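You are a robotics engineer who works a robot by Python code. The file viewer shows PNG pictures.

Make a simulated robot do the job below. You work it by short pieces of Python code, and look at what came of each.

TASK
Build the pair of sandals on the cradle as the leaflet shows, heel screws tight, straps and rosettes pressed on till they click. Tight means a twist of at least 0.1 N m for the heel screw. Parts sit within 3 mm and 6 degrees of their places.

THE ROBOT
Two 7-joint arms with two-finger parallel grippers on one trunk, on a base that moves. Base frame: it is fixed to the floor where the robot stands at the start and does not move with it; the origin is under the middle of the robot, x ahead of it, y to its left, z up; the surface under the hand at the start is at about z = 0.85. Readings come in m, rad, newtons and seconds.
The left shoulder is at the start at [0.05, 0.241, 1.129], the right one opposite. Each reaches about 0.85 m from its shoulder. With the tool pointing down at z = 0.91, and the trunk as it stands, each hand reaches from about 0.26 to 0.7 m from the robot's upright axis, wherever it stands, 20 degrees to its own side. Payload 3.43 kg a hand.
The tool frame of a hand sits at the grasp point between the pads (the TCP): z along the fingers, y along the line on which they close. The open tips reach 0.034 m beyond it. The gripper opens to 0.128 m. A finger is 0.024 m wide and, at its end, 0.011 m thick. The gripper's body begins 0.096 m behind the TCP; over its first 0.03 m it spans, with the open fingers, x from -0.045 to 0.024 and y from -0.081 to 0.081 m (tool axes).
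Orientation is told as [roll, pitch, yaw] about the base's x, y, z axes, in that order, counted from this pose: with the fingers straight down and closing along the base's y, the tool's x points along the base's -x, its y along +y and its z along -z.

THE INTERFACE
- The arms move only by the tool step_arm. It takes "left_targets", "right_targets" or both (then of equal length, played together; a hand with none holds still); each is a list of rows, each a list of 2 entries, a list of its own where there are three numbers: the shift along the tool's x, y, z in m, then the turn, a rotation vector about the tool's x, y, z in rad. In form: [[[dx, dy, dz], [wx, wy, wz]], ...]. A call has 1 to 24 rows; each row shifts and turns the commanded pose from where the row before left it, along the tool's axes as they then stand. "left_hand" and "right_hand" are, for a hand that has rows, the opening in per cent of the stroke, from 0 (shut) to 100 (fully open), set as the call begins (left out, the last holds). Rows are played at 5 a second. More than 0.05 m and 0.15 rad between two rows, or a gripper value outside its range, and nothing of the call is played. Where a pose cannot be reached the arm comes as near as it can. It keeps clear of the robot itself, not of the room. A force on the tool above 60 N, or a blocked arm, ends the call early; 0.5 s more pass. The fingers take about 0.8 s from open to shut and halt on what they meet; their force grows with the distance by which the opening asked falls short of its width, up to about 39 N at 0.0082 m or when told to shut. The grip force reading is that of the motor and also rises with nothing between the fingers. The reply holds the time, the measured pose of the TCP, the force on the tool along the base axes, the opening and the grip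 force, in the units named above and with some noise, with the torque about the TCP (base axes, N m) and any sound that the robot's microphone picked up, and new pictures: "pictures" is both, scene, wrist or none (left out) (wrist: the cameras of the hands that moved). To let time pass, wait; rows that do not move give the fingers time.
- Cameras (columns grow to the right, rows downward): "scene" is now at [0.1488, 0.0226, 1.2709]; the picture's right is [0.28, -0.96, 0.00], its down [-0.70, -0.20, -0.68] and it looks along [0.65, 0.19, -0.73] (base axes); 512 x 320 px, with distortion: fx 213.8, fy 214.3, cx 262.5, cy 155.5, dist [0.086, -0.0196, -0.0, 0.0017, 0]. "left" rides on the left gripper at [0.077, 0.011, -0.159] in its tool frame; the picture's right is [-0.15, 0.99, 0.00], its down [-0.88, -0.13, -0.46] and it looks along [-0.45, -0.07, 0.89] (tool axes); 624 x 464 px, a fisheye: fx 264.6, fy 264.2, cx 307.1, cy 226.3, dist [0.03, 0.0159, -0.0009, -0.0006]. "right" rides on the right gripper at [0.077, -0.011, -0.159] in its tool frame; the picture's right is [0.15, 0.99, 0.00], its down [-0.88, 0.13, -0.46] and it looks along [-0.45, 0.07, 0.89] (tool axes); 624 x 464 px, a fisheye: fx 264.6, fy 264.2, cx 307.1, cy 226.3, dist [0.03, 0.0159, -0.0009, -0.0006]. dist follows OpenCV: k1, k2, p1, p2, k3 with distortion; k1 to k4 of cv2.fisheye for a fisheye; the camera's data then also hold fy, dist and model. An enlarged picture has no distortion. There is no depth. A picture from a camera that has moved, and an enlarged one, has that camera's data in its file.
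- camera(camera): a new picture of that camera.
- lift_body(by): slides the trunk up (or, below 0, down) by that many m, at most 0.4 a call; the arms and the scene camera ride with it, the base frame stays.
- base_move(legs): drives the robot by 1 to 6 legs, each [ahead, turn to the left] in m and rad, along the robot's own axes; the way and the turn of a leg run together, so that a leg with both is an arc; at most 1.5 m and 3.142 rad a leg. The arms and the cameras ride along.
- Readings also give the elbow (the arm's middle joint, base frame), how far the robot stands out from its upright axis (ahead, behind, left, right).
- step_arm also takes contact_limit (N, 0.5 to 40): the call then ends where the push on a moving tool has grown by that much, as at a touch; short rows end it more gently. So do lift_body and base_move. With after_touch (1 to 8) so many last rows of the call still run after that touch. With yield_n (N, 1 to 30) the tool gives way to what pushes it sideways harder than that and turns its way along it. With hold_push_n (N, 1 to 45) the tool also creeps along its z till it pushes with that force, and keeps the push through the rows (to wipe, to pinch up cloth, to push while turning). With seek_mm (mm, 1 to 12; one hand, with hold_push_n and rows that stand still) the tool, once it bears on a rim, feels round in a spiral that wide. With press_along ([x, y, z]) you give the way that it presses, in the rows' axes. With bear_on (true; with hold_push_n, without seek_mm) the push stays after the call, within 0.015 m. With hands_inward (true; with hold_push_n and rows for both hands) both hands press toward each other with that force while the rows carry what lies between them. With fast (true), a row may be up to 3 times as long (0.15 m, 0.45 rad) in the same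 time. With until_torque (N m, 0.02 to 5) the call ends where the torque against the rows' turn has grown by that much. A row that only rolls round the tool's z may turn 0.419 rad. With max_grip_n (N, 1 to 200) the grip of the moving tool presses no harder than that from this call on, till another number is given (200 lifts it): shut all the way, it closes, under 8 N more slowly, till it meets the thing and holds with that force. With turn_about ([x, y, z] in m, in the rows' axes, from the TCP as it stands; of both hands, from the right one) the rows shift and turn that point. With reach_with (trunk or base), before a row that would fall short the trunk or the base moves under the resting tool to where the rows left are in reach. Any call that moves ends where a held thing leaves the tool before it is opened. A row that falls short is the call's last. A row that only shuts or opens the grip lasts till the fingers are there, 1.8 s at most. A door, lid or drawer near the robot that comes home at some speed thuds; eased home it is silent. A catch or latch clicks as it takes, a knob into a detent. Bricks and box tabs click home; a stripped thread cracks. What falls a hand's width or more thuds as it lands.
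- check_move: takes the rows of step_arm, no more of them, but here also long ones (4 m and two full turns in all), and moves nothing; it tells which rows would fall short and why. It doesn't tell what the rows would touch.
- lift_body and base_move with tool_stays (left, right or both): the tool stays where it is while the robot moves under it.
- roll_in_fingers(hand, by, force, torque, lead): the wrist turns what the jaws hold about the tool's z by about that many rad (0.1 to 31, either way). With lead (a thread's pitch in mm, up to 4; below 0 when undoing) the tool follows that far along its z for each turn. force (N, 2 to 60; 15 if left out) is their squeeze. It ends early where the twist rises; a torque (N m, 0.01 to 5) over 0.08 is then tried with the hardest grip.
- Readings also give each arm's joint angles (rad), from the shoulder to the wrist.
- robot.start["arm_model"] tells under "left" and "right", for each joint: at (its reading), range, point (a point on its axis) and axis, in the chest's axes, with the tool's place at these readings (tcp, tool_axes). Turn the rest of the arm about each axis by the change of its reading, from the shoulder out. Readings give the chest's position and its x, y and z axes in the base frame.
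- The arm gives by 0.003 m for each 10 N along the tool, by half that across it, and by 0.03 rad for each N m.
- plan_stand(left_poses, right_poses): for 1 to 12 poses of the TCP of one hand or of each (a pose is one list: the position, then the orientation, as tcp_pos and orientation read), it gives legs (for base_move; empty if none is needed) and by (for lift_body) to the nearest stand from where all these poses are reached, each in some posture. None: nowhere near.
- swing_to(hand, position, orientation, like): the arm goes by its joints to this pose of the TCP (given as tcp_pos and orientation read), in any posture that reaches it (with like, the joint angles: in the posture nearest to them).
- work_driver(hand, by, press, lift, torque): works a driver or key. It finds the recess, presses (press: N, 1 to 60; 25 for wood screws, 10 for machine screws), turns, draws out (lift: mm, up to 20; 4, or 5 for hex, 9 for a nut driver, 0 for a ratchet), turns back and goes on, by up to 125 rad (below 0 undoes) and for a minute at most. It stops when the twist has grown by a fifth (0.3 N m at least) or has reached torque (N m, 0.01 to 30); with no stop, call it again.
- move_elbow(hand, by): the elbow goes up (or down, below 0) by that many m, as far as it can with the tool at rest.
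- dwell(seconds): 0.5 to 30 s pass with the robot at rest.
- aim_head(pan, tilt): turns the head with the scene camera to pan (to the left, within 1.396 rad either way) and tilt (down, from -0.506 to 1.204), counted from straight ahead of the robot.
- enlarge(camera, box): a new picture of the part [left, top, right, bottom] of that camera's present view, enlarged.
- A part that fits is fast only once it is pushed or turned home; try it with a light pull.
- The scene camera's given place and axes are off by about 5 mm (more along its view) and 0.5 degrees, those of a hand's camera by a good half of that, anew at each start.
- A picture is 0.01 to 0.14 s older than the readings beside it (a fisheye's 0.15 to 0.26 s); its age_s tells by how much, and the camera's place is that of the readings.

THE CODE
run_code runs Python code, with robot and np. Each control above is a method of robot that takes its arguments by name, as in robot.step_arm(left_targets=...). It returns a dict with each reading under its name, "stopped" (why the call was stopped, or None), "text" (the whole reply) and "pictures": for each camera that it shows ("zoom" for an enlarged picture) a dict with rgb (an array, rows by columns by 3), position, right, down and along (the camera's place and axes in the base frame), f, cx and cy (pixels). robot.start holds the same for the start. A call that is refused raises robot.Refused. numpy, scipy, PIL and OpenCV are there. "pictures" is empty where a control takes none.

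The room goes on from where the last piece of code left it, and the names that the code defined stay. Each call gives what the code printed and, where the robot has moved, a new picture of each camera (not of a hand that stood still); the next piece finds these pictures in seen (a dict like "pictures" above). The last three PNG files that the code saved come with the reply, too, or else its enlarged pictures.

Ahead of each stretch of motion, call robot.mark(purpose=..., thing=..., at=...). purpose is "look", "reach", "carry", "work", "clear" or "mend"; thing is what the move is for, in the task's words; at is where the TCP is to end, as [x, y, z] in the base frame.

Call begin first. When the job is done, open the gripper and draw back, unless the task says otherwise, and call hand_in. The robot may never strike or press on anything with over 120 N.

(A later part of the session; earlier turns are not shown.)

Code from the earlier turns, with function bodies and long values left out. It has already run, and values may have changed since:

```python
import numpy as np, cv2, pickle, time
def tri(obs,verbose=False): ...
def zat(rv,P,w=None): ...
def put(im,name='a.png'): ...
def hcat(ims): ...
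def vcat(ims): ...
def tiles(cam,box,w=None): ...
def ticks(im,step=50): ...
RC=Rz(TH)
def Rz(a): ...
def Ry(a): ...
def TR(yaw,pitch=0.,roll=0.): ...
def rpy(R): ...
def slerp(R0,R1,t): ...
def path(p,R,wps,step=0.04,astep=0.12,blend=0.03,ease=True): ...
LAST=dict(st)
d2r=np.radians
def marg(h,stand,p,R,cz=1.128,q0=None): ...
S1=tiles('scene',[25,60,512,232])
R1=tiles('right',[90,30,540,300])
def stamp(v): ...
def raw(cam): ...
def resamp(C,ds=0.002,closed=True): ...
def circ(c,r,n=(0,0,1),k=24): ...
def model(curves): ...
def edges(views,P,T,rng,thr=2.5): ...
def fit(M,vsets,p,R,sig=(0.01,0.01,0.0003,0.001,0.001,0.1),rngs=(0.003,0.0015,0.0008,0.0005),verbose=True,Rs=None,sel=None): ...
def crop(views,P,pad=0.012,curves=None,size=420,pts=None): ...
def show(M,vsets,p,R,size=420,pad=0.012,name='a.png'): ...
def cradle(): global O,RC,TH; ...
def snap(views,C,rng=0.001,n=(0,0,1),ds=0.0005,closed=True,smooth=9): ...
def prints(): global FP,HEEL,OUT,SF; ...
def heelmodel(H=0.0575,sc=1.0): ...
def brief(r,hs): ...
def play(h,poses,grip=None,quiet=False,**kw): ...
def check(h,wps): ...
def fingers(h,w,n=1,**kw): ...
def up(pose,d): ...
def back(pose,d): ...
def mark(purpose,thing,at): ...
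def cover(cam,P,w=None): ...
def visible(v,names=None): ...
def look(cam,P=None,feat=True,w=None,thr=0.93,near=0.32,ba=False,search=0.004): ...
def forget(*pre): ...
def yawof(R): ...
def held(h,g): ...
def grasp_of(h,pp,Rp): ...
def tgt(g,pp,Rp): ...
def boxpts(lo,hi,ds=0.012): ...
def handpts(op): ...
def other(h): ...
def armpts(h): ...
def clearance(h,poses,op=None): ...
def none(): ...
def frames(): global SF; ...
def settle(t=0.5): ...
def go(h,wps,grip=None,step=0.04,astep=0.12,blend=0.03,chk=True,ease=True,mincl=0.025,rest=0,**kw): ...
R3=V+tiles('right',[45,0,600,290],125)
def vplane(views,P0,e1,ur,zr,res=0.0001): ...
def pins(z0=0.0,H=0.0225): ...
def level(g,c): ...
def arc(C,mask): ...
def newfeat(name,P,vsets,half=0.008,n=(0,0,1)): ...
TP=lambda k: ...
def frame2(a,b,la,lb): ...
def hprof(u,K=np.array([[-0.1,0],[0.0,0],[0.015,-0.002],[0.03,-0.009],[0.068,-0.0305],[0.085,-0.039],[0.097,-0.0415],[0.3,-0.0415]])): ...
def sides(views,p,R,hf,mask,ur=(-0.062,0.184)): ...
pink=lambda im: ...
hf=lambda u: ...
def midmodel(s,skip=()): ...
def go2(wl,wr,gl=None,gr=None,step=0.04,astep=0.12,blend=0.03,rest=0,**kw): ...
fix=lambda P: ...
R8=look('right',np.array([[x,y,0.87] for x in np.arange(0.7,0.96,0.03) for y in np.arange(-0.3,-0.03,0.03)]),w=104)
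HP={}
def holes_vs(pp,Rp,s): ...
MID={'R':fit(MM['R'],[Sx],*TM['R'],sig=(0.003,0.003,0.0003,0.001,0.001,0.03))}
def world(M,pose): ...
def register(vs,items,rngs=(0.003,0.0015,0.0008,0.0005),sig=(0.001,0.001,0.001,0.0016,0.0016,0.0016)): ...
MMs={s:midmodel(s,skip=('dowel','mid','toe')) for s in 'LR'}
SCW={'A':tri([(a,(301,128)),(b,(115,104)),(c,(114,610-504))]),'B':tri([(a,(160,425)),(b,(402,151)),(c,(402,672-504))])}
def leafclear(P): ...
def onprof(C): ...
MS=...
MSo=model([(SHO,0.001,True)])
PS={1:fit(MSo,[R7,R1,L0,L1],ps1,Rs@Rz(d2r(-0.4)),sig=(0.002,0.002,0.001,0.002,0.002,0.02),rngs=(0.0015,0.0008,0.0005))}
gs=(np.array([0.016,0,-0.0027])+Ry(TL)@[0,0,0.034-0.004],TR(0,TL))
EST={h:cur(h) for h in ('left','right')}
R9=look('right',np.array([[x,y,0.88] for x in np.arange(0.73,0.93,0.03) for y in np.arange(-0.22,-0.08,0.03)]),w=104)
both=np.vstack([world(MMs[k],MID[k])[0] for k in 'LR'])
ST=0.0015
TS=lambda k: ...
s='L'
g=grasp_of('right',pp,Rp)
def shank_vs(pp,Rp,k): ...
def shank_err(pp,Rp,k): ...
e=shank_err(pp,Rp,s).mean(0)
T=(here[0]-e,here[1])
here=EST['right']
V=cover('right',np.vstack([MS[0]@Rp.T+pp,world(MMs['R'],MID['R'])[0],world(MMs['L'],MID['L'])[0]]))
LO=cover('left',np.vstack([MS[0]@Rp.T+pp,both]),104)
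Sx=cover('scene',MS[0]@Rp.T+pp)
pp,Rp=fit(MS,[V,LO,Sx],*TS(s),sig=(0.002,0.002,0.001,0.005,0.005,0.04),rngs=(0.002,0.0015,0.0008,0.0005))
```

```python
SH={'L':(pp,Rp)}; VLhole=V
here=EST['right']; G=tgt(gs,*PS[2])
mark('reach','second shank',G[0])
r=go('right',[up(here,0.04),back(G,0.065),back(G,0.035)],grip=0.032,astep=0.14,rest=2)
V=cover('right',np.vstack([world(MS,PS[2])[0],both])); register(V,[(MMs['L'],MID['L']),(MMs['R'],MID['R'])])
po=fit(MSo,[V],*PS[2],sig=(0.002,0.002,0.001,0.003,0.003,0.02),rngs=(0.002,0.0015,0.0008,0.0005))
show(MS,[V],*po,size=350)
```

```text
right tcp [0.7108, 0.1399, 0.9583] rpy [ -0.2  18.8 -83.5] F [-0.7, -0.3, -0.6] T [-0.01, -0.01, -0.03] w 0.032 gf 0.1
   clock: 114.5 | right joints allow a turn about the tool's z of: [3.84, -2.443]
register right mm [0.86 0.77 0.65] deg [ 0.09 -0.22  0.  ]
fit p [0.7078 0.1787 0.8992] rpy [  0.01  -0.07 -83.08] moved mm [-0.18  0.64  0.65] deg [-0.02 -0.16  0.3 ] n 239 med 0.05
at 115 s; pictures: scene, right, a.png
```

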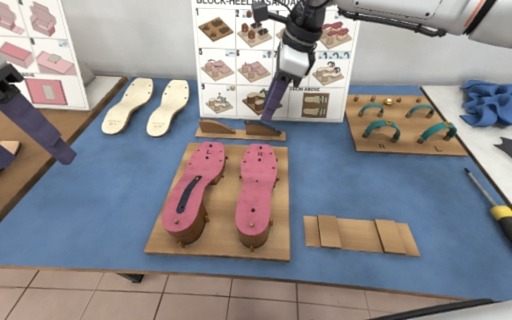

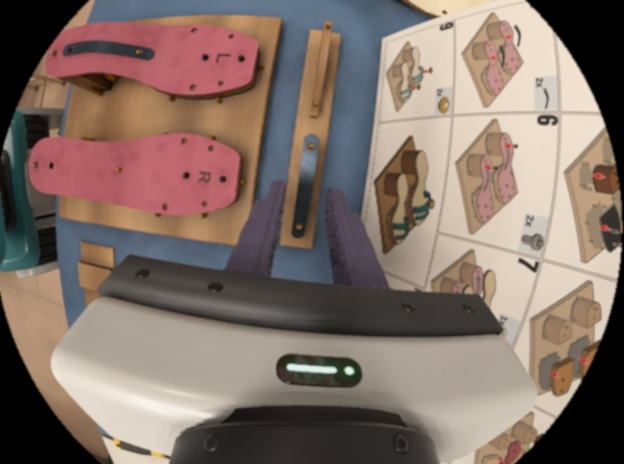

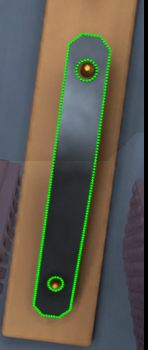

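```python
PS[2]=po; G=tgt(gs,*po)
r=go('right',[G],step=0.015,quiet=True)
r=fingers('right',0.0)
g=gs; s='R'; T=tgt(g,*TS(s)); here=EST['right']
mark('carry','second shank',T[0])
r=go('right',[up(here,0.014)],step=0.007,ease=False,quiet=True)
r=go('right',[(here[0]+[0,0,0.06],here[1]),up(T,0.03),up(T,0.013)],astep=0.14,blend=0.02,rest=2)
def shank_look(init):
    global V,LO,Sx
    P=MS[0]@init[1].T+init[0]; it=[(MMs['L'],MID['L']),(MMs['R'],MID['R'])]
    V=cover('right',np.vstack([P,both])); register(V,it)
    LO=cover('left',np.vstack([P,both]),104); register(LO,it); Sx=cover('scene',P)
    pp,Rp=fit(MS,[V,LO,Sx],*init,sig=(0.002,0.002,0.002,0.003,0.02,0.02),rngs=(0.002,0.0015,0.0008,0.0005))
    shank_vs(pp,Rp,s); return pp,Rp
pp,Rp=shank_look(held('right',g)); g=grasp_of('right',pp,Rp); print(g[0],np.degrees(rpy(g[1])))
show(MS,[V,LO,Sx],pp,Rp,size=350)
```

```text
right tcp [0.7091, 0.1528, 0.9233] rpy [ -0.4  18.3 -83. ] F [0.0, -0.2, -1.6] T [-0.01, -0.02, 0.02] w 0.0134 gf 24.0
   clock: 117.4 | right joints allow a turn about the tool's z of: [3.84, -2.443]
right tcp [0.491, 0.1332, 0.9666] rpy [-0.1 19.1  6.8] F [0.8, -0.3, -0.4] T [-0.01, -0.01, 0.02] w 0.0134 gf 23.8
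   clock: 121.8 | right joints allow a turn about the tool's z of: [5.236, -1.571]
register right mm [ 0.15  0.34 -0.2 ] deg [ 0.03 -0.16  0.07]
register left mm [-0.19  0.46  0.3 ] deg [-0.04 -0.01  0.02]
fit p [0.4673 0.1311 0.942 ] rpy [-0.5   0.45  6.96] moved mm [1.02 1.7  0.6 ] deg [-0.5   0.45  0.18] n 425 med 0.15
-0.0176 [ 1.   1.6 13.7]  0.0585 [ 0.8  1.7 13.1]  
[ 0.0248 -0.0004  0.0252] [ 0.4613 18.4912  0.0914]
at 122 s; pictures: scene, right, a.png
```

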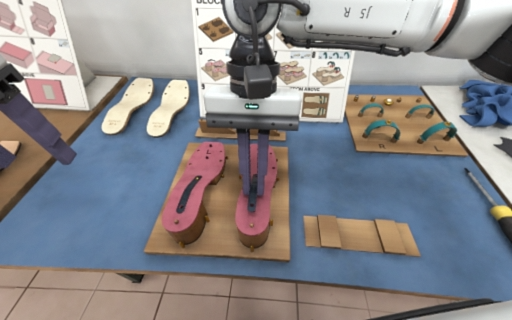

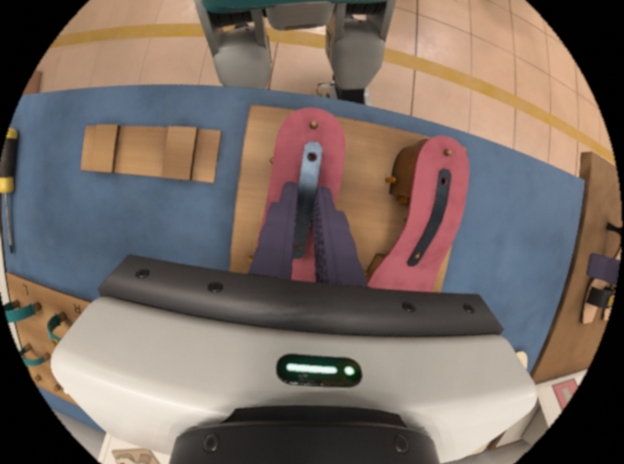

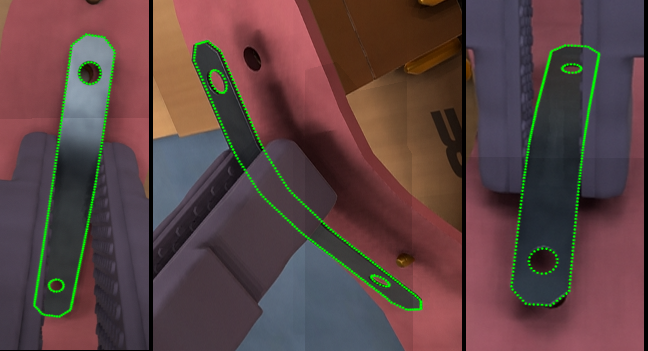

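```python
e=shank_err(pp,Rp,s).mean(0)*[0.75,0.75,1]; here=EST['right']; T=(here[0]-e,here[1])
r=go('right',[up(T,0.009),up(T,0.0)],step=0.003,blend=0.001,contact_limit=4,ease=False,rest=2)
pp,Rp=shank_look(held('right',g)); put(hcat([crop(x,MS[0]@Rp.T+pp,size=400).img for x in (V,LO,Sx)]))
```

```text
right tcp [0.4883, 0.1316, 0.9589] rpy [ 0.  18.6  6.9] F [1.1, -0.7, 0.0] T [-0.01, 0.01, 0.0] w 0.0134 gf 24.1
   clock: 123.4 | right joints allow a turn about the tool's z of: [5.236, -1.571] | stopped in row 5 (right hand): the force on the tool changed by as much as was asked; the commanded pose now lies on the row's line, as far along as the tool got
register right mm [ 0.26 -0.14 -0.42] deg [-0.01 -0.2  -0.01]
register left mm [ 0.12  0.23 -0.45] deg [-0.05  0.03  0.  ]
fit p [0.4653 0.1284 0.9339] rpy [-0.03  0.08  6.79] moved mm [ 1.73 -0.54  0.09] deg [ 0.41 -0.05 -0.2 ] n 436 med 0.11
-0.0176 [-1.3 -0.7  5.5]  0.0585 [-1.3 -0.7  5.4]
at 123 s; pictures: scene, right, a.png
```

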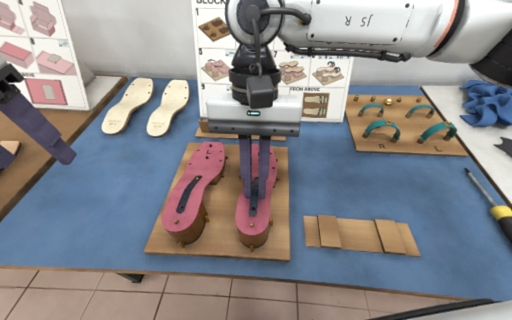

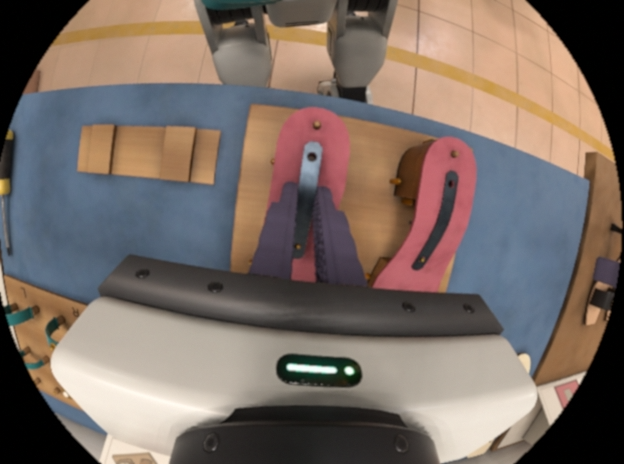

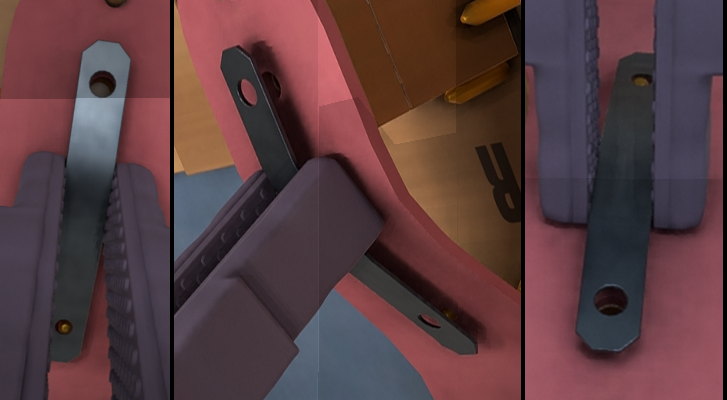

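```python
g=grasp_of('right',pp,Rp); hole=np.array([0.0585,0,float(hf(0.0585))])
Rn=TS(s)[1]@Ry(d2r(3.5)); pn=TS(s)[0]+TS(s)[1]@hole+[0,0,0.0025]-Rn@hole+RC@[-0.0002,-0.0002,0]
T=tgt(g,pn,Rn); print(T[0]-EST['right'][0])
r=go('right',[up(T,0.003),up(T,-0.001)],step=0.002,astep=0.03,blend=0.001,contact_limit=4,ease=False,rest=2)
pp,Rp=shank_look(held('right',g)); put(hcat([crop(x,MS[0]@Rp.T+pp,size=400).img for x in (V,LO,Sx)]))
```

```text
[ 0.0041  0.0009 -0.001 ]
right tcp [0.495, 0.1329, 0.9567] rpy [-0.2 22.2  6.8] F [-0.2, 0.1, 2.0] T [0.02, 0.04, 0.01] w 0.0134 gf 24.5
   clock: 124.9 | right joints allow a turn about the tool's z of: [5.236, -1.396]
register right mm [-0.49 -0.71  0.06] deg [-0.01 -0.18 -0.06]
register left mm [ 0.78  1.69 -0.59] deg [-0.03 -0.06  0.02]
fit p [0.4689 0.1291 0.934 ] rpy [0.06 3.8  6.59] moved mm [ 0.84 -0.26  0.63] deg [ 0.07  0.3  -0.2 ] n 434 med 0.09
-0.0176 [ 2.4 -0.4  6.8]  0.0585 [ 0.5 -0.6  1.8]
at 125 s; pictures: scene, right, a.png
```

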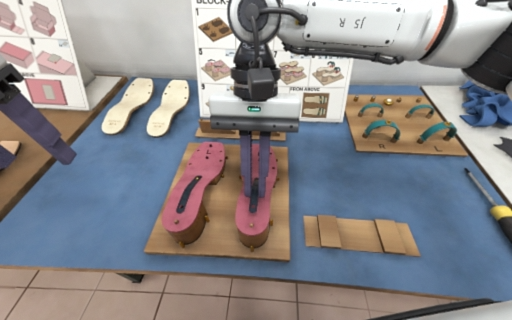

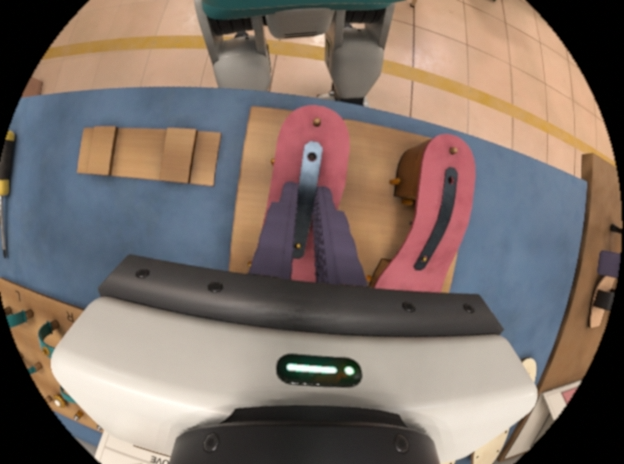

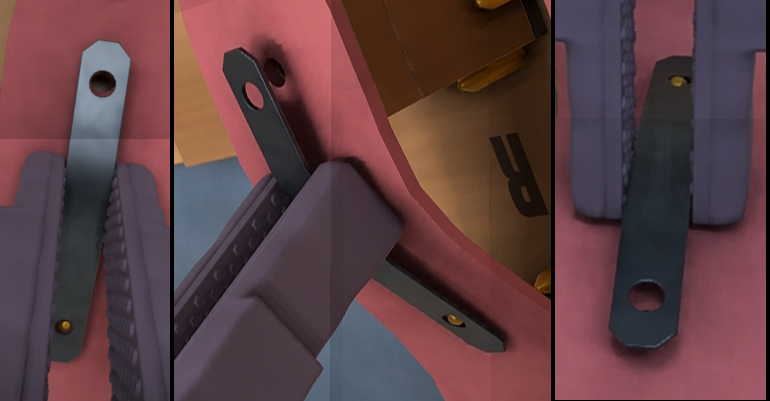

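```python
here=EST['right']
mark('clear','second shank',back(here,0.04)[0])
r=fingers('right',0.028,n=2)
pp,Rp=shank_look(TS(s)); SH['R']=(pp,Rp); VRhole=V
ims=[crop(x,MS[0]@Rp.T+pp,size=400).img for x in (V,LO)]
for k,vv in (('L',VLhole),('R',VRhole)):
    Ph=HP[k][0]+HP[k][1]@[-0.018,0,0.0575]; Ps=SH[k][0]+SH[k][1]@[-0.0176,0,0]; Pm=MID[k][0]+MID[k][1]@[-0.0176,0,0]
    print(k,'heel hole vs shank',(Ph-Ps)@RC*1000,'midsole',(Pm-Ps)@RC*1000)
    ims.append(np.clip(crop([zat(vv[0],Ps,60)] if k=='R' else vv,[Ps],0.007,size=300).img*1.8,0,255).astype(np.uint8))
put(hcat(ims))
```

```text
right tcp [0.4954, 0.133, 0.9565] rpy [ 0.1 22.1  6.8] F [0.2, 0.2, 3.1] T [0.05, 0.05, -0.01] w 0.028 gf 0.2
   clock: 125.9 | right joints allow a turn about the tool's z of: [5.236, -1.396]
register right mm [-0.7   0.24 -0.28] deg [-0.04 -0.12 -0.01]
register left mm [ 0.82  1.69 -0.89] deg [-0.07 -0.05  0.04]
fit p [0.4668 0.1285 0.9281] rpy [-0.06  0.18  6.76] moved mm [ 0.24 -0.73 -0.31] deg [-0.06  0.18 -0.02] n 692 med 0.05
-0.0176 [ 0.2 -0.7 -0.3]  0.0585 [ 0.2 -0.8 -0.5]  
L heel hole vs shank [-0.277  -0.3486 -4.7498] midsole [ 0.4356 -0.9847 -1.0036]
R heel hole vs shank [-1.7332  0.7261 -5.0194] midsole [-0.2352  0.725  -1.2352]
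at 126 s; pictures: scene, right, a.png
```

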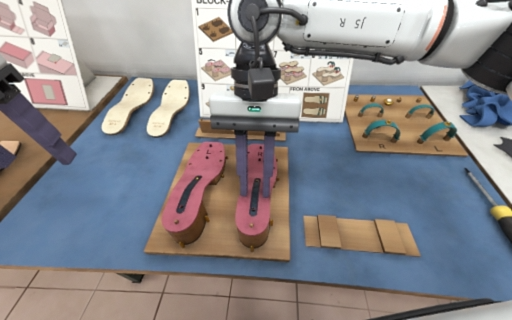

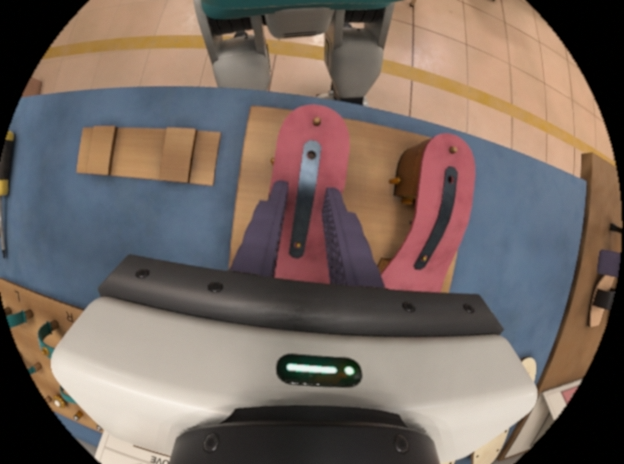

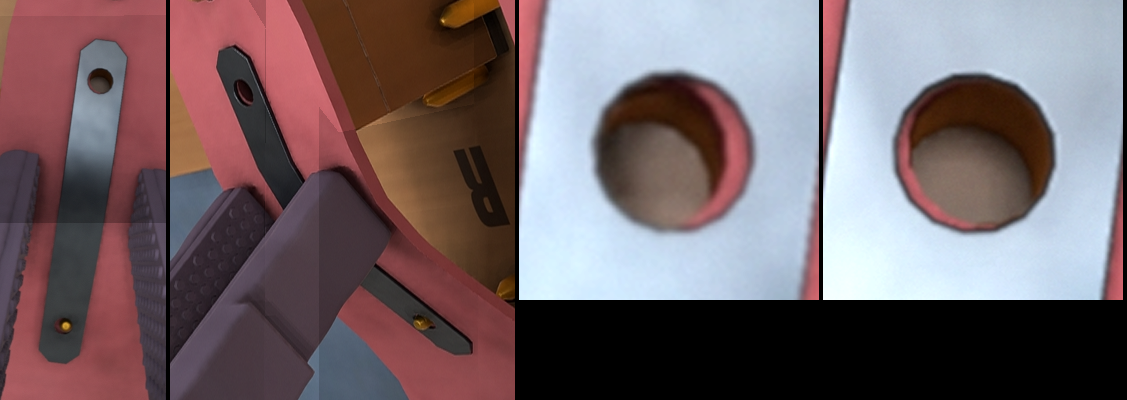

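```python
S3=cover('scene',[[x,y,0.88] for x in np.arange(0.73,0.95,0.03) for y in np.arange(-0.33,-0.08,0.03)],60)
S3+=[zat(S3[0],SCW['A'][0]+[0,-0.025,0],50)]
ims=[]
for k in 'AB':
    for vs in (S3,R8,R9):
        c=vs[0].pose()[0]; d=SCW[k][0]-c; e=np.cross(d,[0,0,1]); e/=np.linalg.norm(e); print(k,np.degrees(np.arctan2(-d[2],np.hypot(*d[:2]))))
        ims.append(vplane(vs,np.r_[SCW[k][0][:2],0.87],e,(-0.01,0.01),(-0.018,0.014),0.00008).drawn(0.002))
put(hcat(ims[:5]))
```

```text
A 31.09647282901099
A 41.10504015361814
A 46.28605655853562
B 30.290516181632626
B 39.344485663387886
B 43.44186538448248
at 126 s; pictures: a.png
```

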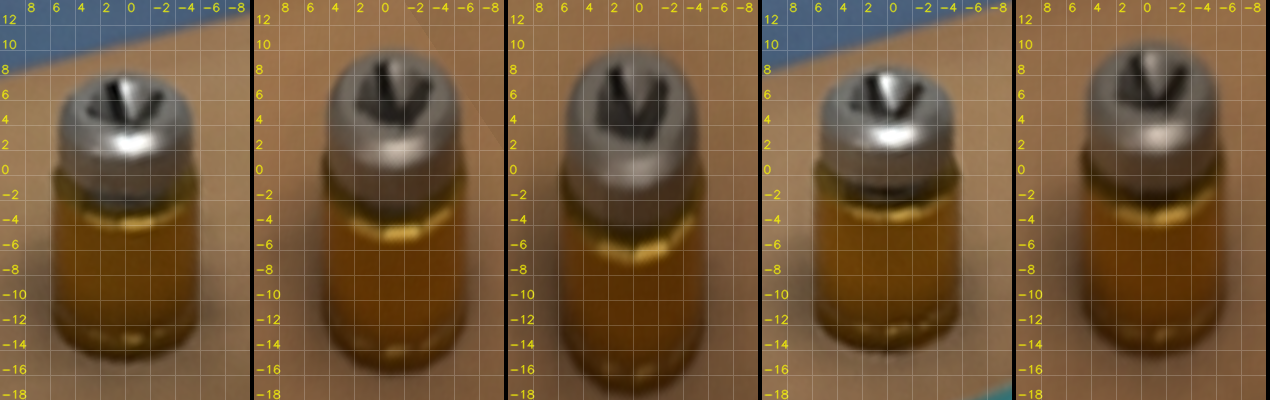

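```python
ra=[crop(vs,[[0.905,-0.197,0.866]],0.025,size=300) for vs in (S3,S1,R1,R8)]
rb=[crop(vs,[[0.79,-0.145,0.866]],0.025,size=300) for vs in (S3,R3,R9,R1)]
put(vcat([hcat([ticks(x.img) for x in ra]),hcat([ticks(x.img) for x in rb])]))
standB=(0.1393,0.0405,0.378)
def tipgrip(P,yaw,tilt,dx=0.0):
    """tool pose whose fingertip edge passes through P, dx from its middle toward the low corner"""
    R=TR(yaw,-tilt); return (np.asarray(P)-R@[dx,0,0.034],R)
for k,tl,yws in (('L',20,(60,75,90)),('R',28,(-60,-75,-90)),('R',20,(-60,-75,90))):
    for yw in yws:
        p,R=tipgrip(SH[k][0]+SH[k][1]@[-0.0176,0,0.006],d2r(yw),d2r(tl)); q,err,m,c,_=marg('right',standB,p,R)
        print(k,tl,yw,round(err,3),round(m,2),round(c,3),q.round(2),round(clearance('right',[(p,R)]),3))
for k,tl,yw in (('B',20,12),('B',18,10),('A',28,22),('A',28,20)):
    p,R=tipgrip(np.r_[SCW[k][0][:2],0.8718],d2r(yw),d2r(tl)); print(k,tl,yw,leafclear(handpts(0.024)@R.T+p).round(3),check('right',[up(EST['right'],0.05),(np.array([0.7,-0.1,1.0]),R),back((p,R),0.06),(p,R)]))
```

```text
L 20 60 0.0 0.49 0.038 [ 1.94  0.13 -1.66  2.02 -1.59  1.26 -1.88] 0.138
L 20 75 0.0 0.49 0.066 [ 1.87  0.2  -1.62  2.02 -1.58  1.23 -2.21] 0.149
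L 20 90 0.0 0.44 0.1 [ 1.8   0.25 -1.58  1.99 -1.54  1.23 -2.56] 0.151
R 28 -60 0.0 0.28 0.046 [ 2.15 -0.12 -1.89  1.76 -1.05  1.62 -0.05] 0.096
R 28 -75 0.0 0.29 0.049 [ 2.12 -0.11 -1.92  1.67 -0.97  1.65  0.1 ] 0.063
R 28 -90 0.0 0.32 0.054 [ 2.09 -0.08 -1.95  1.59 -0.89  1.67  0.26] 0.062
R 20 -60 0.0 0.41 0.065 [ 2.14  0.01 -1.86  1.86 -1.08  1.53 -0.05] 0.107
R 20 -75 0.0 0.42 0.066 [ 2.12  0.02 -1.88  1.79 -1.01  1.55  0.12] 0.078
R 20 90 0.0 0.16 0.082 [ 1.75  0.68 -1.5   2.35 -1.51  1.29 -2.63] 0.272
B 20 12 0.024 every row is in reach
B 18 10 0.023 every row is in reach
A 28 22 0.016 every row is in reach
A 28 20 0.015 every row is in reach
at 126 s; pictures: scene, a.png
```

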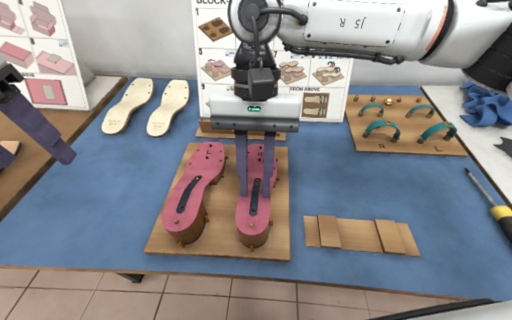

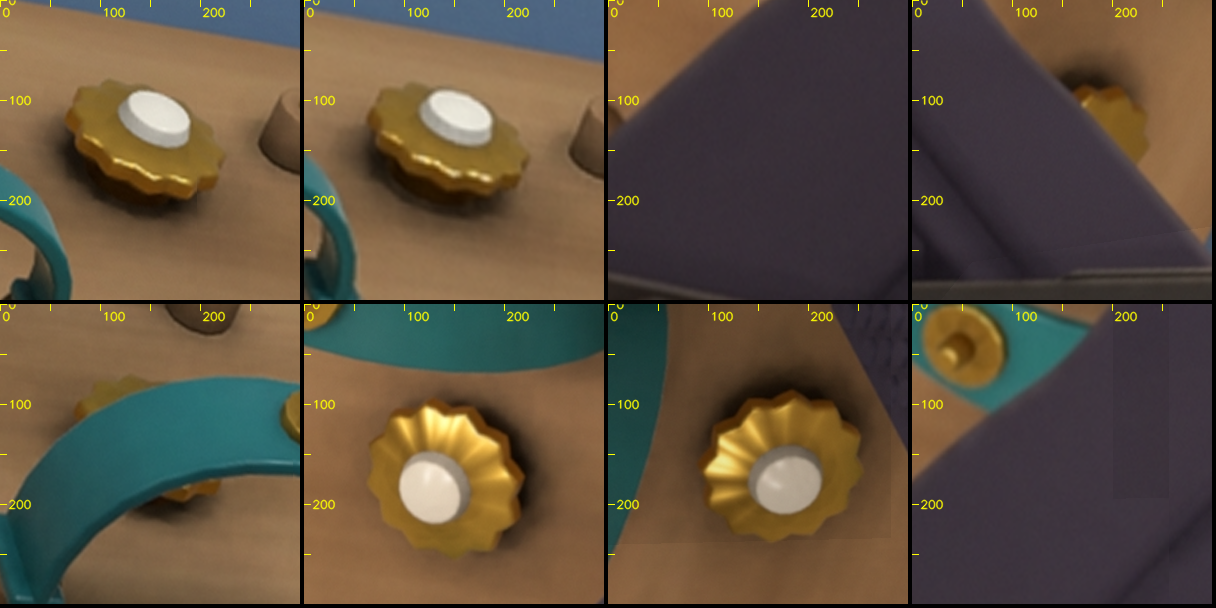

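```python
here=EST['right']
G=tipgrip(np.r_[SCW['B'][0][:2],0.8716],d2r(12),d2r(20),0.002)
mark('reach','heel screw',G[0])
wps=[up(here,0.045),(np.array([0.72,-0.08,1.0]),slerp(here[1],G[1],0.7)),back(G,0.06),back(G,0.022)]
print(min(leafclear(handpts(0.028)@R.T+p) for p,R in path(*here,wps)))
r=go('right',wps,grip=0.024,rest=2)
TRAY=[[0.915,-0.153,0.876],[0.91,-0.104,0.876],[0.906,-0.197,0.87],[0.79,-0.145,0.87]]
V=look('right',TRAY,w=104); V+=[zat(V[0],SCW['B'][0],70)]
Sx=look('scene',TRAY,w=60); Sx+=[zat(Sx[0],SCW['B'][0],50)]
p,R=EST['right']; tips=np.array([[x,y,0.034] for x in (-0.012,0.012) for y in (-0.012,0.012)])@R.T+p
cs=[crop(x,[SCW['B'][0],SCW['B'][0]+[0,0,0.02]],0.022,size=500,pts=np.vstack([tips,[SCW['B'][0]]])) for x in (V,Sx)]
put(hcat([ticks(c.img) for c in cs]))
```

```text
0.026467475520331903
right tcp [0.8947, -0.1547, 0.9244] rpy [  0.  -19.9  12.3] F [0.1, -0.6, -0.1] T [0.01, 0.0, 0.0] w 0.0245 gf 0.1
   clock: 129.6 | right joints allow a turn about the tool's z of: [5.76, -0.175]
tool [ 0.8951 -0.1553  0.9247] [  0.03 -19.89  12.27] vs plan mm [-3.1  1.7 -0.3] deg [0.01 0.11 0.28]
locate scene 5 deg [ 0.   -0.01  0.  ] mm [0.  0.  0.1] res {} rms 0.09
at 130 s; pictures: scene, right, a.png
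```

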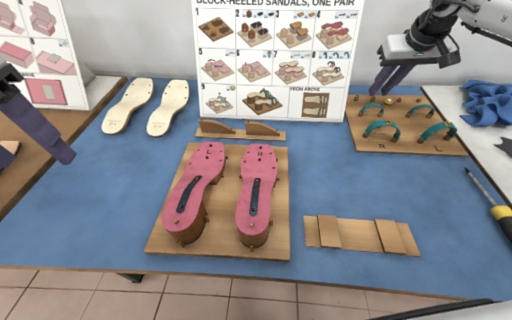

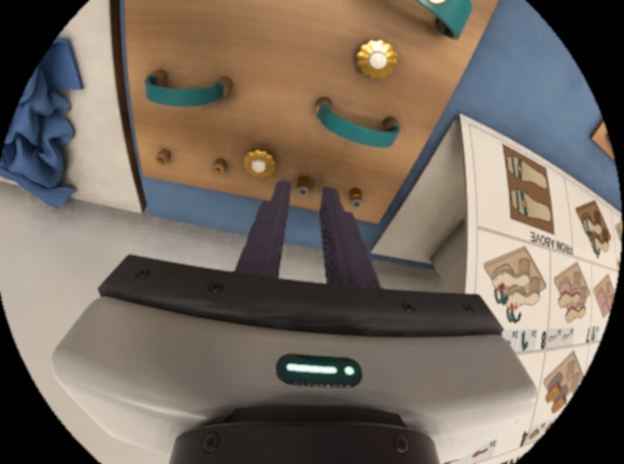

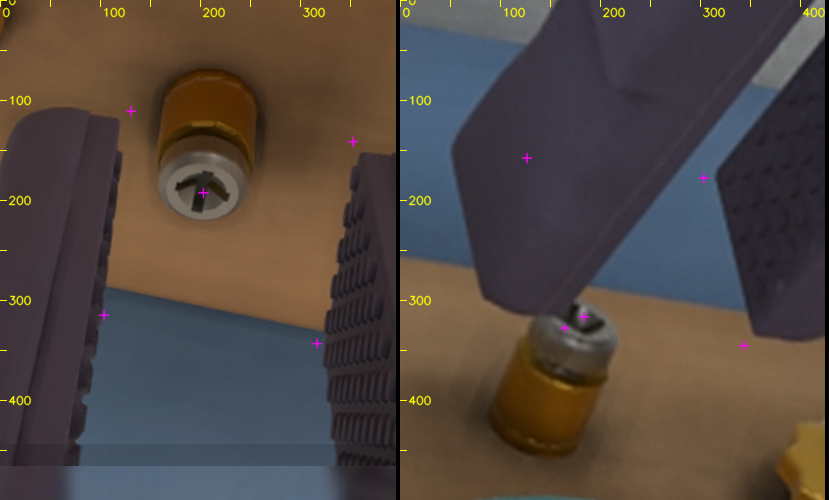

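```python
R11=V+tiles('right',[130,0,480,215],110)
G=tipgrip(np.r_[SCW['B'][0][:2],0.8716],d2r(12),d2r(20),0.002)
r=go('right',[back(G,0.008),G],step=0.008,blend=0.004,contact_limit=5,rest=2)
V=look('right',TRAY,w=104); V+=[zat(V[0],SCW['B'][0],70)]
Sx=look('scene',TRAY,w=60); Sx+=[zat(Sx[0],SCW['B'][0],50)]
def tipview(P,pad=0.014,size=400):
    p,R=EST['right']; op=LAST['right_grip_width']; tips=np.array([[x,y,0.034] for x in (-0.012,0,0.012) for y in (-op/2,op/2)])@R.T+p
    cs=[crop(x,[P],pad,size=size,pts=np.vstack([tips,[P]])) for x in (V,Sx)]; put(hcat([ticks(c.img) for c in cs])); print('in tool',(P-p)@R*1000); return cs
cs=tipview(SCW['B'][0],0.02,500)
```

```text
right tcp [0.9071, -0.1546, 0.9033] rpy [  0.  -19.8  11.7] F [-0.6, 0.0, -0.5] T [0.02, -0.02, 0.0] w 0.0245 gf 0.0
   clock: 131.2 | right joints allow a turn about the tool's z of: [5.76, -0.175]
tool [ 0.908  -0.1547  0.9039] [  0.   -19.88  11.72] vs plan mm [ 2.4  0.7 -0.3] deg [-0.02  0.12 -0.28]
locate scene 5 deg [ 0.   -0.01  0.  ] mm [0.1 0.  0.1] res {} rms 0.09
in tool [ 2.398  -0.1746 27.9502]
at 131 s; pictures: scene, right, a.png
```

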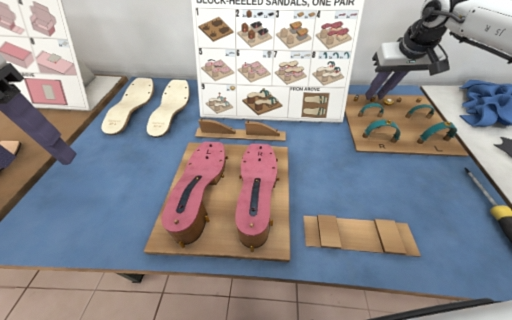

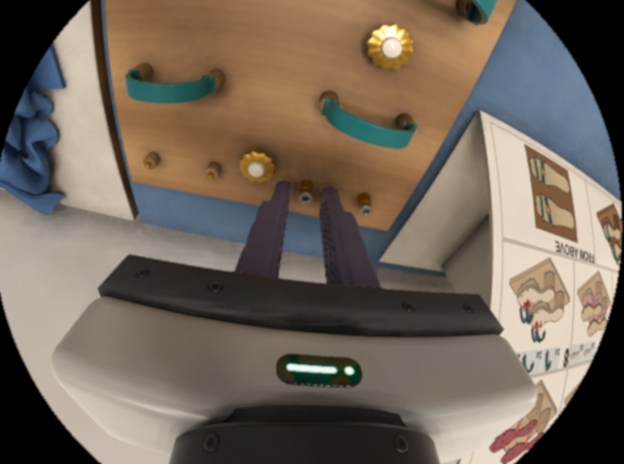

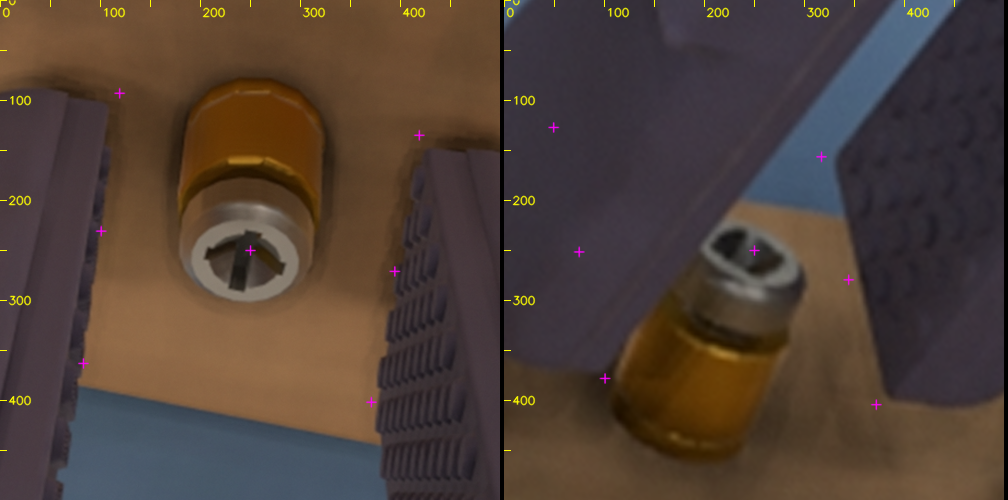

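```python
P,e=tri([(cs[0],(244.5,261)),(cs[1],(249,257))]); p,R=EST['right']; print(P,e,(P-p)@R*1000)
def screwmodel():
    return model([(circ([0,0,0],0.0041),0.0007,True)])
MW=screwmodel()
pw,_=fit(MW,[V,Sx],P,np.eye(3),sig=(0.002,0.002,0.002,1e-4,1e-4,1e-4),rngs=(0.0007,0.0005)); print((pw-p)@R*1000)
rings=[circ(pw+[0,0,z],r_,k=40) for z,r_ in ((0,0.0041),(-0.0012,0.0053),(-0.005,0.0053),(-0.0062,0.0058),(-0.018,0.0058))]
put(hcat([crop(x,[pw,pw-[0,0,0.018]],0.009,curves=rings,size=500).img for x in (V,Sx)]))
```

```text
[ 0.9165 -0.1536  0.8759] [0.61 0.61] [ 1.4878 -0.6615 29.2656]
fit p [ 0.9164 -0.1535  0.8765] rpy [-0. -0. -0.] moved mm [-0.1   0.04  0.64] deg [-0. -0. -0.] n 31 med 0.15
[ 1.3538 -0.5997 28.6305]
at 131 s; pictures: a.png
```

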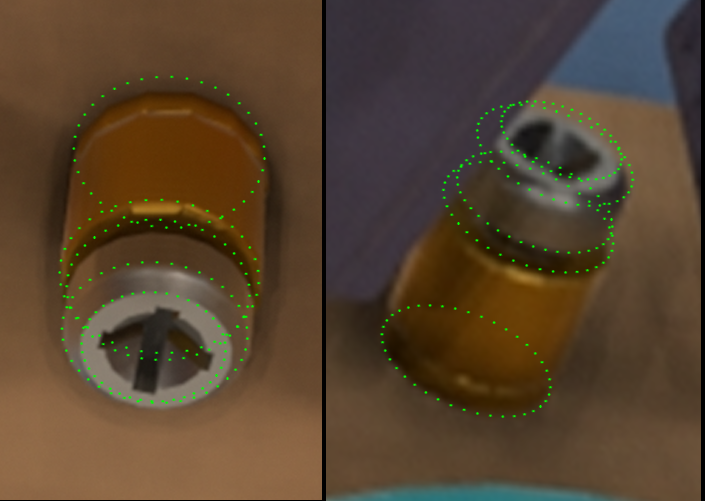

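```python
r=fingers('right',0.0,max_grip_n=15)
here=EST['right']
mark('carry','heel screw',SH['L'][0]+[0,0,0.04])
r=go('right',[up(here,0.022)],step=0.005,ease=False,rest=2,contact_limit=8)
V=look('right',TRAY,w=104); V+=[zat(V[0],pw+[0,0,0.02],70)]
Sx=[raw('scene')]; Sx+=[zat(Sx[0],pw+[0,0,0.015],50)]
cs=tipview(pw+[0,0,0.015],0.022,500)
```

```text
right tcp [0.9072, -0.1547, 0.9034] rpy [  0.  -19.9  11.7] F [0.0, 0.0, 0.8] T [-0.04, -0.01, 0.0] w 0.0099 gf 18.6
   clock: 132.6 | right joints allow a turn about the tool's z of: [5.76, -0.175]
right tcp [0.9082, -0.1545, 0.9252] rpy [  0.  -19.9  11.7] F [0.7, 0.3, -0.4] T [0.01, 0.03, -0.03] w 0.0099 gf 18.7
   clock: 134.2 | right joints allow a turn about the tool's z of: [5.76, -0.175]
tool [ 0.9088 -0.1554  0.9256] [ -0.03 -19.91  11.74] vs plan mm [ 0.7 -0.7 -0.3] deg [-0.02 -0.04  0.01]
in tool [ 4.1901  0.2593 34.6854]
at 134 s; pictures: scene, right, a.png
```

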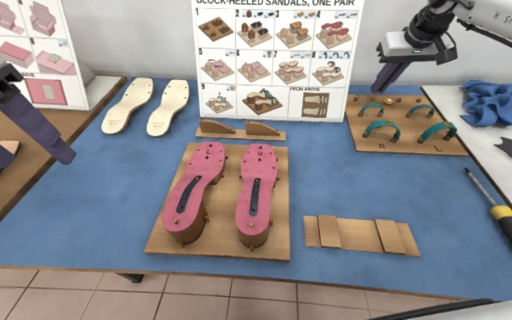

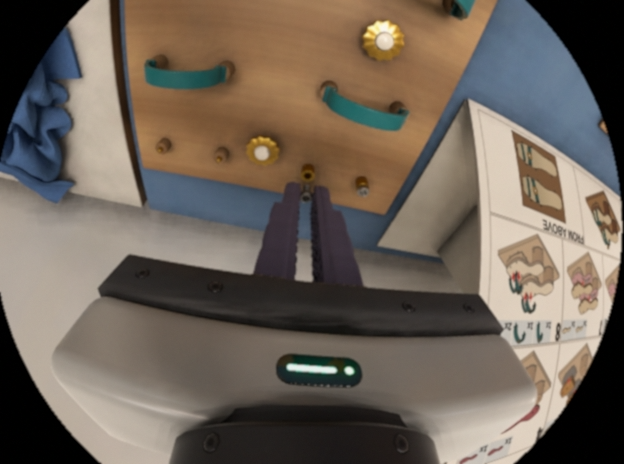

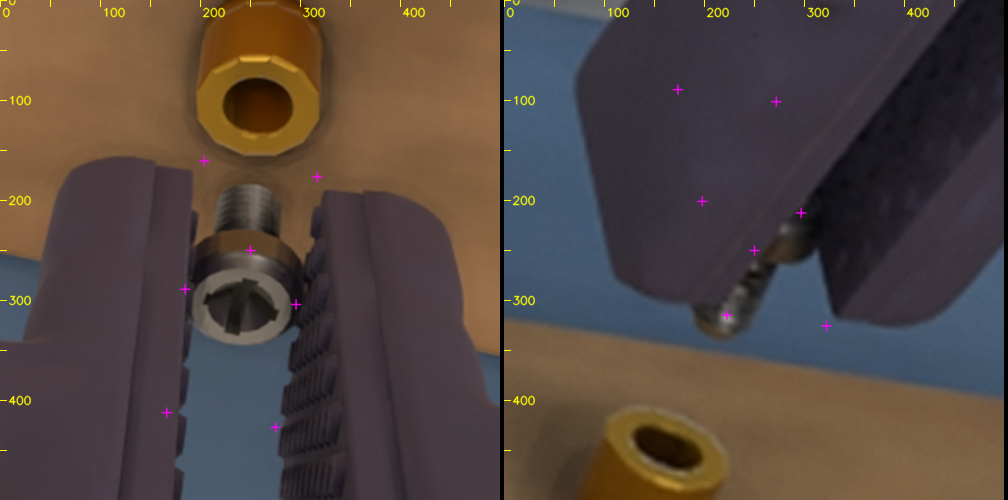

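```python
here=EST['right']; ax=here[1].T@[0,0,-1.]; top_t=np.array([0.0014,0,0.029]); SL=0.018
tip_t=top_t+ax*SL
s='L'; HOLE={k:SH[k][0]+SH[k][1]@[-0.0176,0,0] for k in 'LR'}
Rt=Rz(d2r(80-11.74))@here[1]
T=(HOLE[s]-Rt@tip_t,Rt)
wps=[(here[0]+[-0.03,0,0.06],here[1]),(np.array([0.62,0.02,1.02]),slerp(here[1],Rt,0.25)),up(T,0.05),up(T,0.005)]
print(min(leafclear(handpts(0.012)@R.T+p) for p,R in path(*here,wps)))
r=go('right',wps,rest=2)
def screw_look(extra=()):
    global V,LO,Sx
    p,R=EST['right']; P=p+R@tip_t; it=[(MMs['L'],MID['L']),(MMs['R'],MID['R'])]
    V=cover('right',both); register(V,it); V+=[zat(V[0],P,70)]
    LO=cover('left',both,104); register(LO,it); LO+=[zat(LO[0],P,60)]; Sx=[raw('scene')]; Sx+=[zat(Sx[0],P,50)]
    p,R=EST['right']; return p+R@top_t,R@ax
def rings(top,a,L=SL): return [circ(top+a*z,r_,a,k=30) for z,r_ in ((0,0.0041),(0.005,0.0053),(L,0.003))]
top,a=screw_look(); print((top+a*SL-HOLE[s])@RC*1000,a)
cs=[crop(x,[top,HOLE[s]],0.012,curves=rings(top,a)+[circ(HOLE[s],0.0035,k=30)],size=480) for x in (V,LO,Sx)]; put(hcat([ticks(c.img) for c in cs])); print([c.img.shape for c in cs])
```

```text
0.03128377862270365
right tcp [0.4294, 0.2397, 0.9756] rpy [ -0.1 -19.8  80.2] F [-0.3, 0.4, 0.8] T [0.02, 0.0, -0.02] w 0.0099 gf 18.7
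   clock: 138.5 | right joints allow a turn about the tool's z of: [5.411, -0.524]
register right mm [-0.67  0.37  0.25] deg [-0.03 -0.1   0.13]
register left mm [ 1.46  1.8  -0.3 ] deg [-0.02  0.03 -0.02]
[-2.214  -1.9352  2.6721] [ 0.0016 -0.0025 -1.    ]
[(480, 337, 3), (350, 480, 3), (480, 428, 3)]
at 139 s; pictures: scene, right, a.png
```

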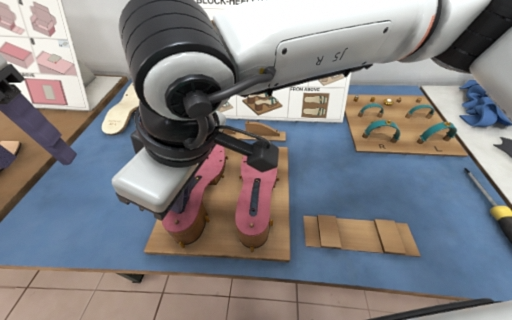

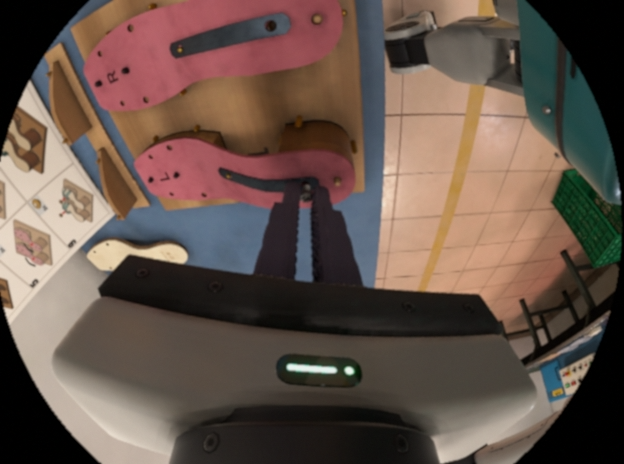

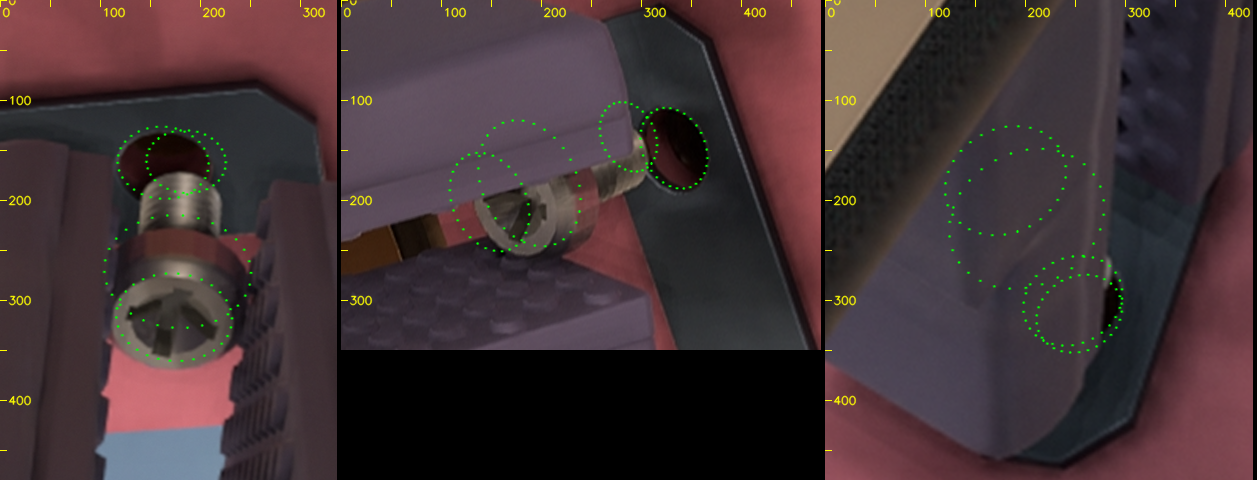

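```python
Pt,e1=tri([(cs[0],(172,320)),(cs[1],(174,207))]); Pe,e2=tri([(cs[0],(180,204)),(cs[1],(283,160))])
p,R=EST['right']; print((Pt-p)@R*1000,e1,(Pe-p)@R*1000,e2,np.linalg.norm(Pe-Pt),(Pe-Pt)/np.linalg.norm(Pe-Pt))
print('tip vs hole',(Pe-HOLE[s])@RC*1000,'head',(Pt-HOLE[s])@RC*1000)
Ph,e=tri([(cs[0],(163,165)),(cs[1],(335,148))]); print('hole',(Ph-HOLE[s])@RC*1000,e)
L_=np.linalg.norm(Pe-Pt); a=np.array([0,0,-1.])
cs2=[crop(x,[Pt,HOLE[s]],0.010,curves=[circ(Pt+a*z,r_,a,k=30) for z,r_ in ((0,0.0041),(0.005,0.0053),(L_,0.003))],size=560) for x in (V,LO)]; put(hcat([ticks(np.clip(c.img*1.4,0,255).astype(np.uint8)) for c in cs2]))
```

```text
[ 0.4089 -0.3228 30.7181] [0.35 0.35] [ 4.7446 -0.4578 43.6396] [0.44 0.44] 0.013630172130484073 [ 0.0158  0.0192 -0.9997]
tip vs hole [-1.2474 -0.2953  5.7657] head [-1.4923 -0.5291 19.3916]
hole [ 0.047   0.259  -0.0374] [0.03 0.03]
at 139 s; pictures: a.png
```

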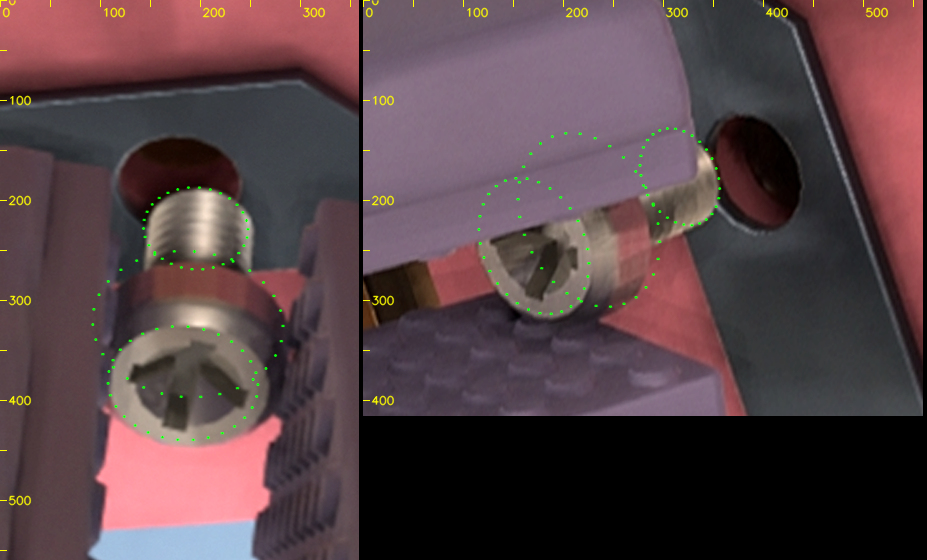

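```python
p,R=EST['right']; top_t=(Pt-p)@R; ax=R.T@[0,0,-1.]; SL=0.0138; tip_t=top_t+ax*SL+R.T@RC@[0.00015,0.00015,0]
AIM={'L':HOLE['L']+RC@[0,-0.0003,0],'R':HOLE['R']+RC@[-0.0005,0.0005,0]}
e=p+R@tip_t-AIM[s]; T=(p-e*[0.8,0.8,1],R)
r=go('right',[up(T,0.0045),up(T,0.0017)],step=0.002,blend=0.0005,ease=False,rest=2,contact_limit=3)
def screw_fit(top,a):
    Mx=model([(circ([0,0,0],0.0041),0.0006,True)]); t,_=fit(Mx,[V,LO],top,np.eye(3),sig=(0.001,0.001,0.001,1e-4,1e-4,1e-4),rngs=(0.0007,0.0005,0.0004),verbose=False); return t
def screw_rep():
    global cs
    top,a=screw_look(); p,R=EST['right']; t=screw_fit(top,a); tip=p+R@tip_t
    print('tip vs aim (hand)',((tip-AIM[s])@RC*1000).round(2),' (head fit)',((tip+t-top-AIM[s])@RC*1000).round(2))
    cs=[crop(x,[t,HOLE[s]],0.010,curves=[circ(t,0.0041,k=24),circ(tip+t-top,0.003,k=24),circ(HOLE[s],0.0035,k=24)],size=460) for x in (V,LO)]; put(hcat([ticks(np.clip(c.img*1.4,0,255).astype(np.uint8)) for c in cs]))
    return tip+(t-top)*0.5-AIM[s]
e=screw_rep()
```

```text
right tcp [0.4299, 0.239, 0.9728] rpy [ -0.1 -19.8  80.1] F [-0.3, -0.1, -0.4] T [-0.03, 0.01, -0.02] w 0.0099 gf 19.2
   clock: 139.7 | right joints allow a turn about the tool's z of: [5.411, -0.524]
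register right mm [ 0.91 -0.74 -0.47] deg [ 0.09 -0.12  0.06]
register left mm [0.04 0.7  0.23] deg [-0.06  0.05  0.03]
tip vs aim (hand) [ 0.55 -0.48  2.04]  (head fit) [-0.11 -0.65  2.51]
at 140 s; pictures: scene, right, a.png
```

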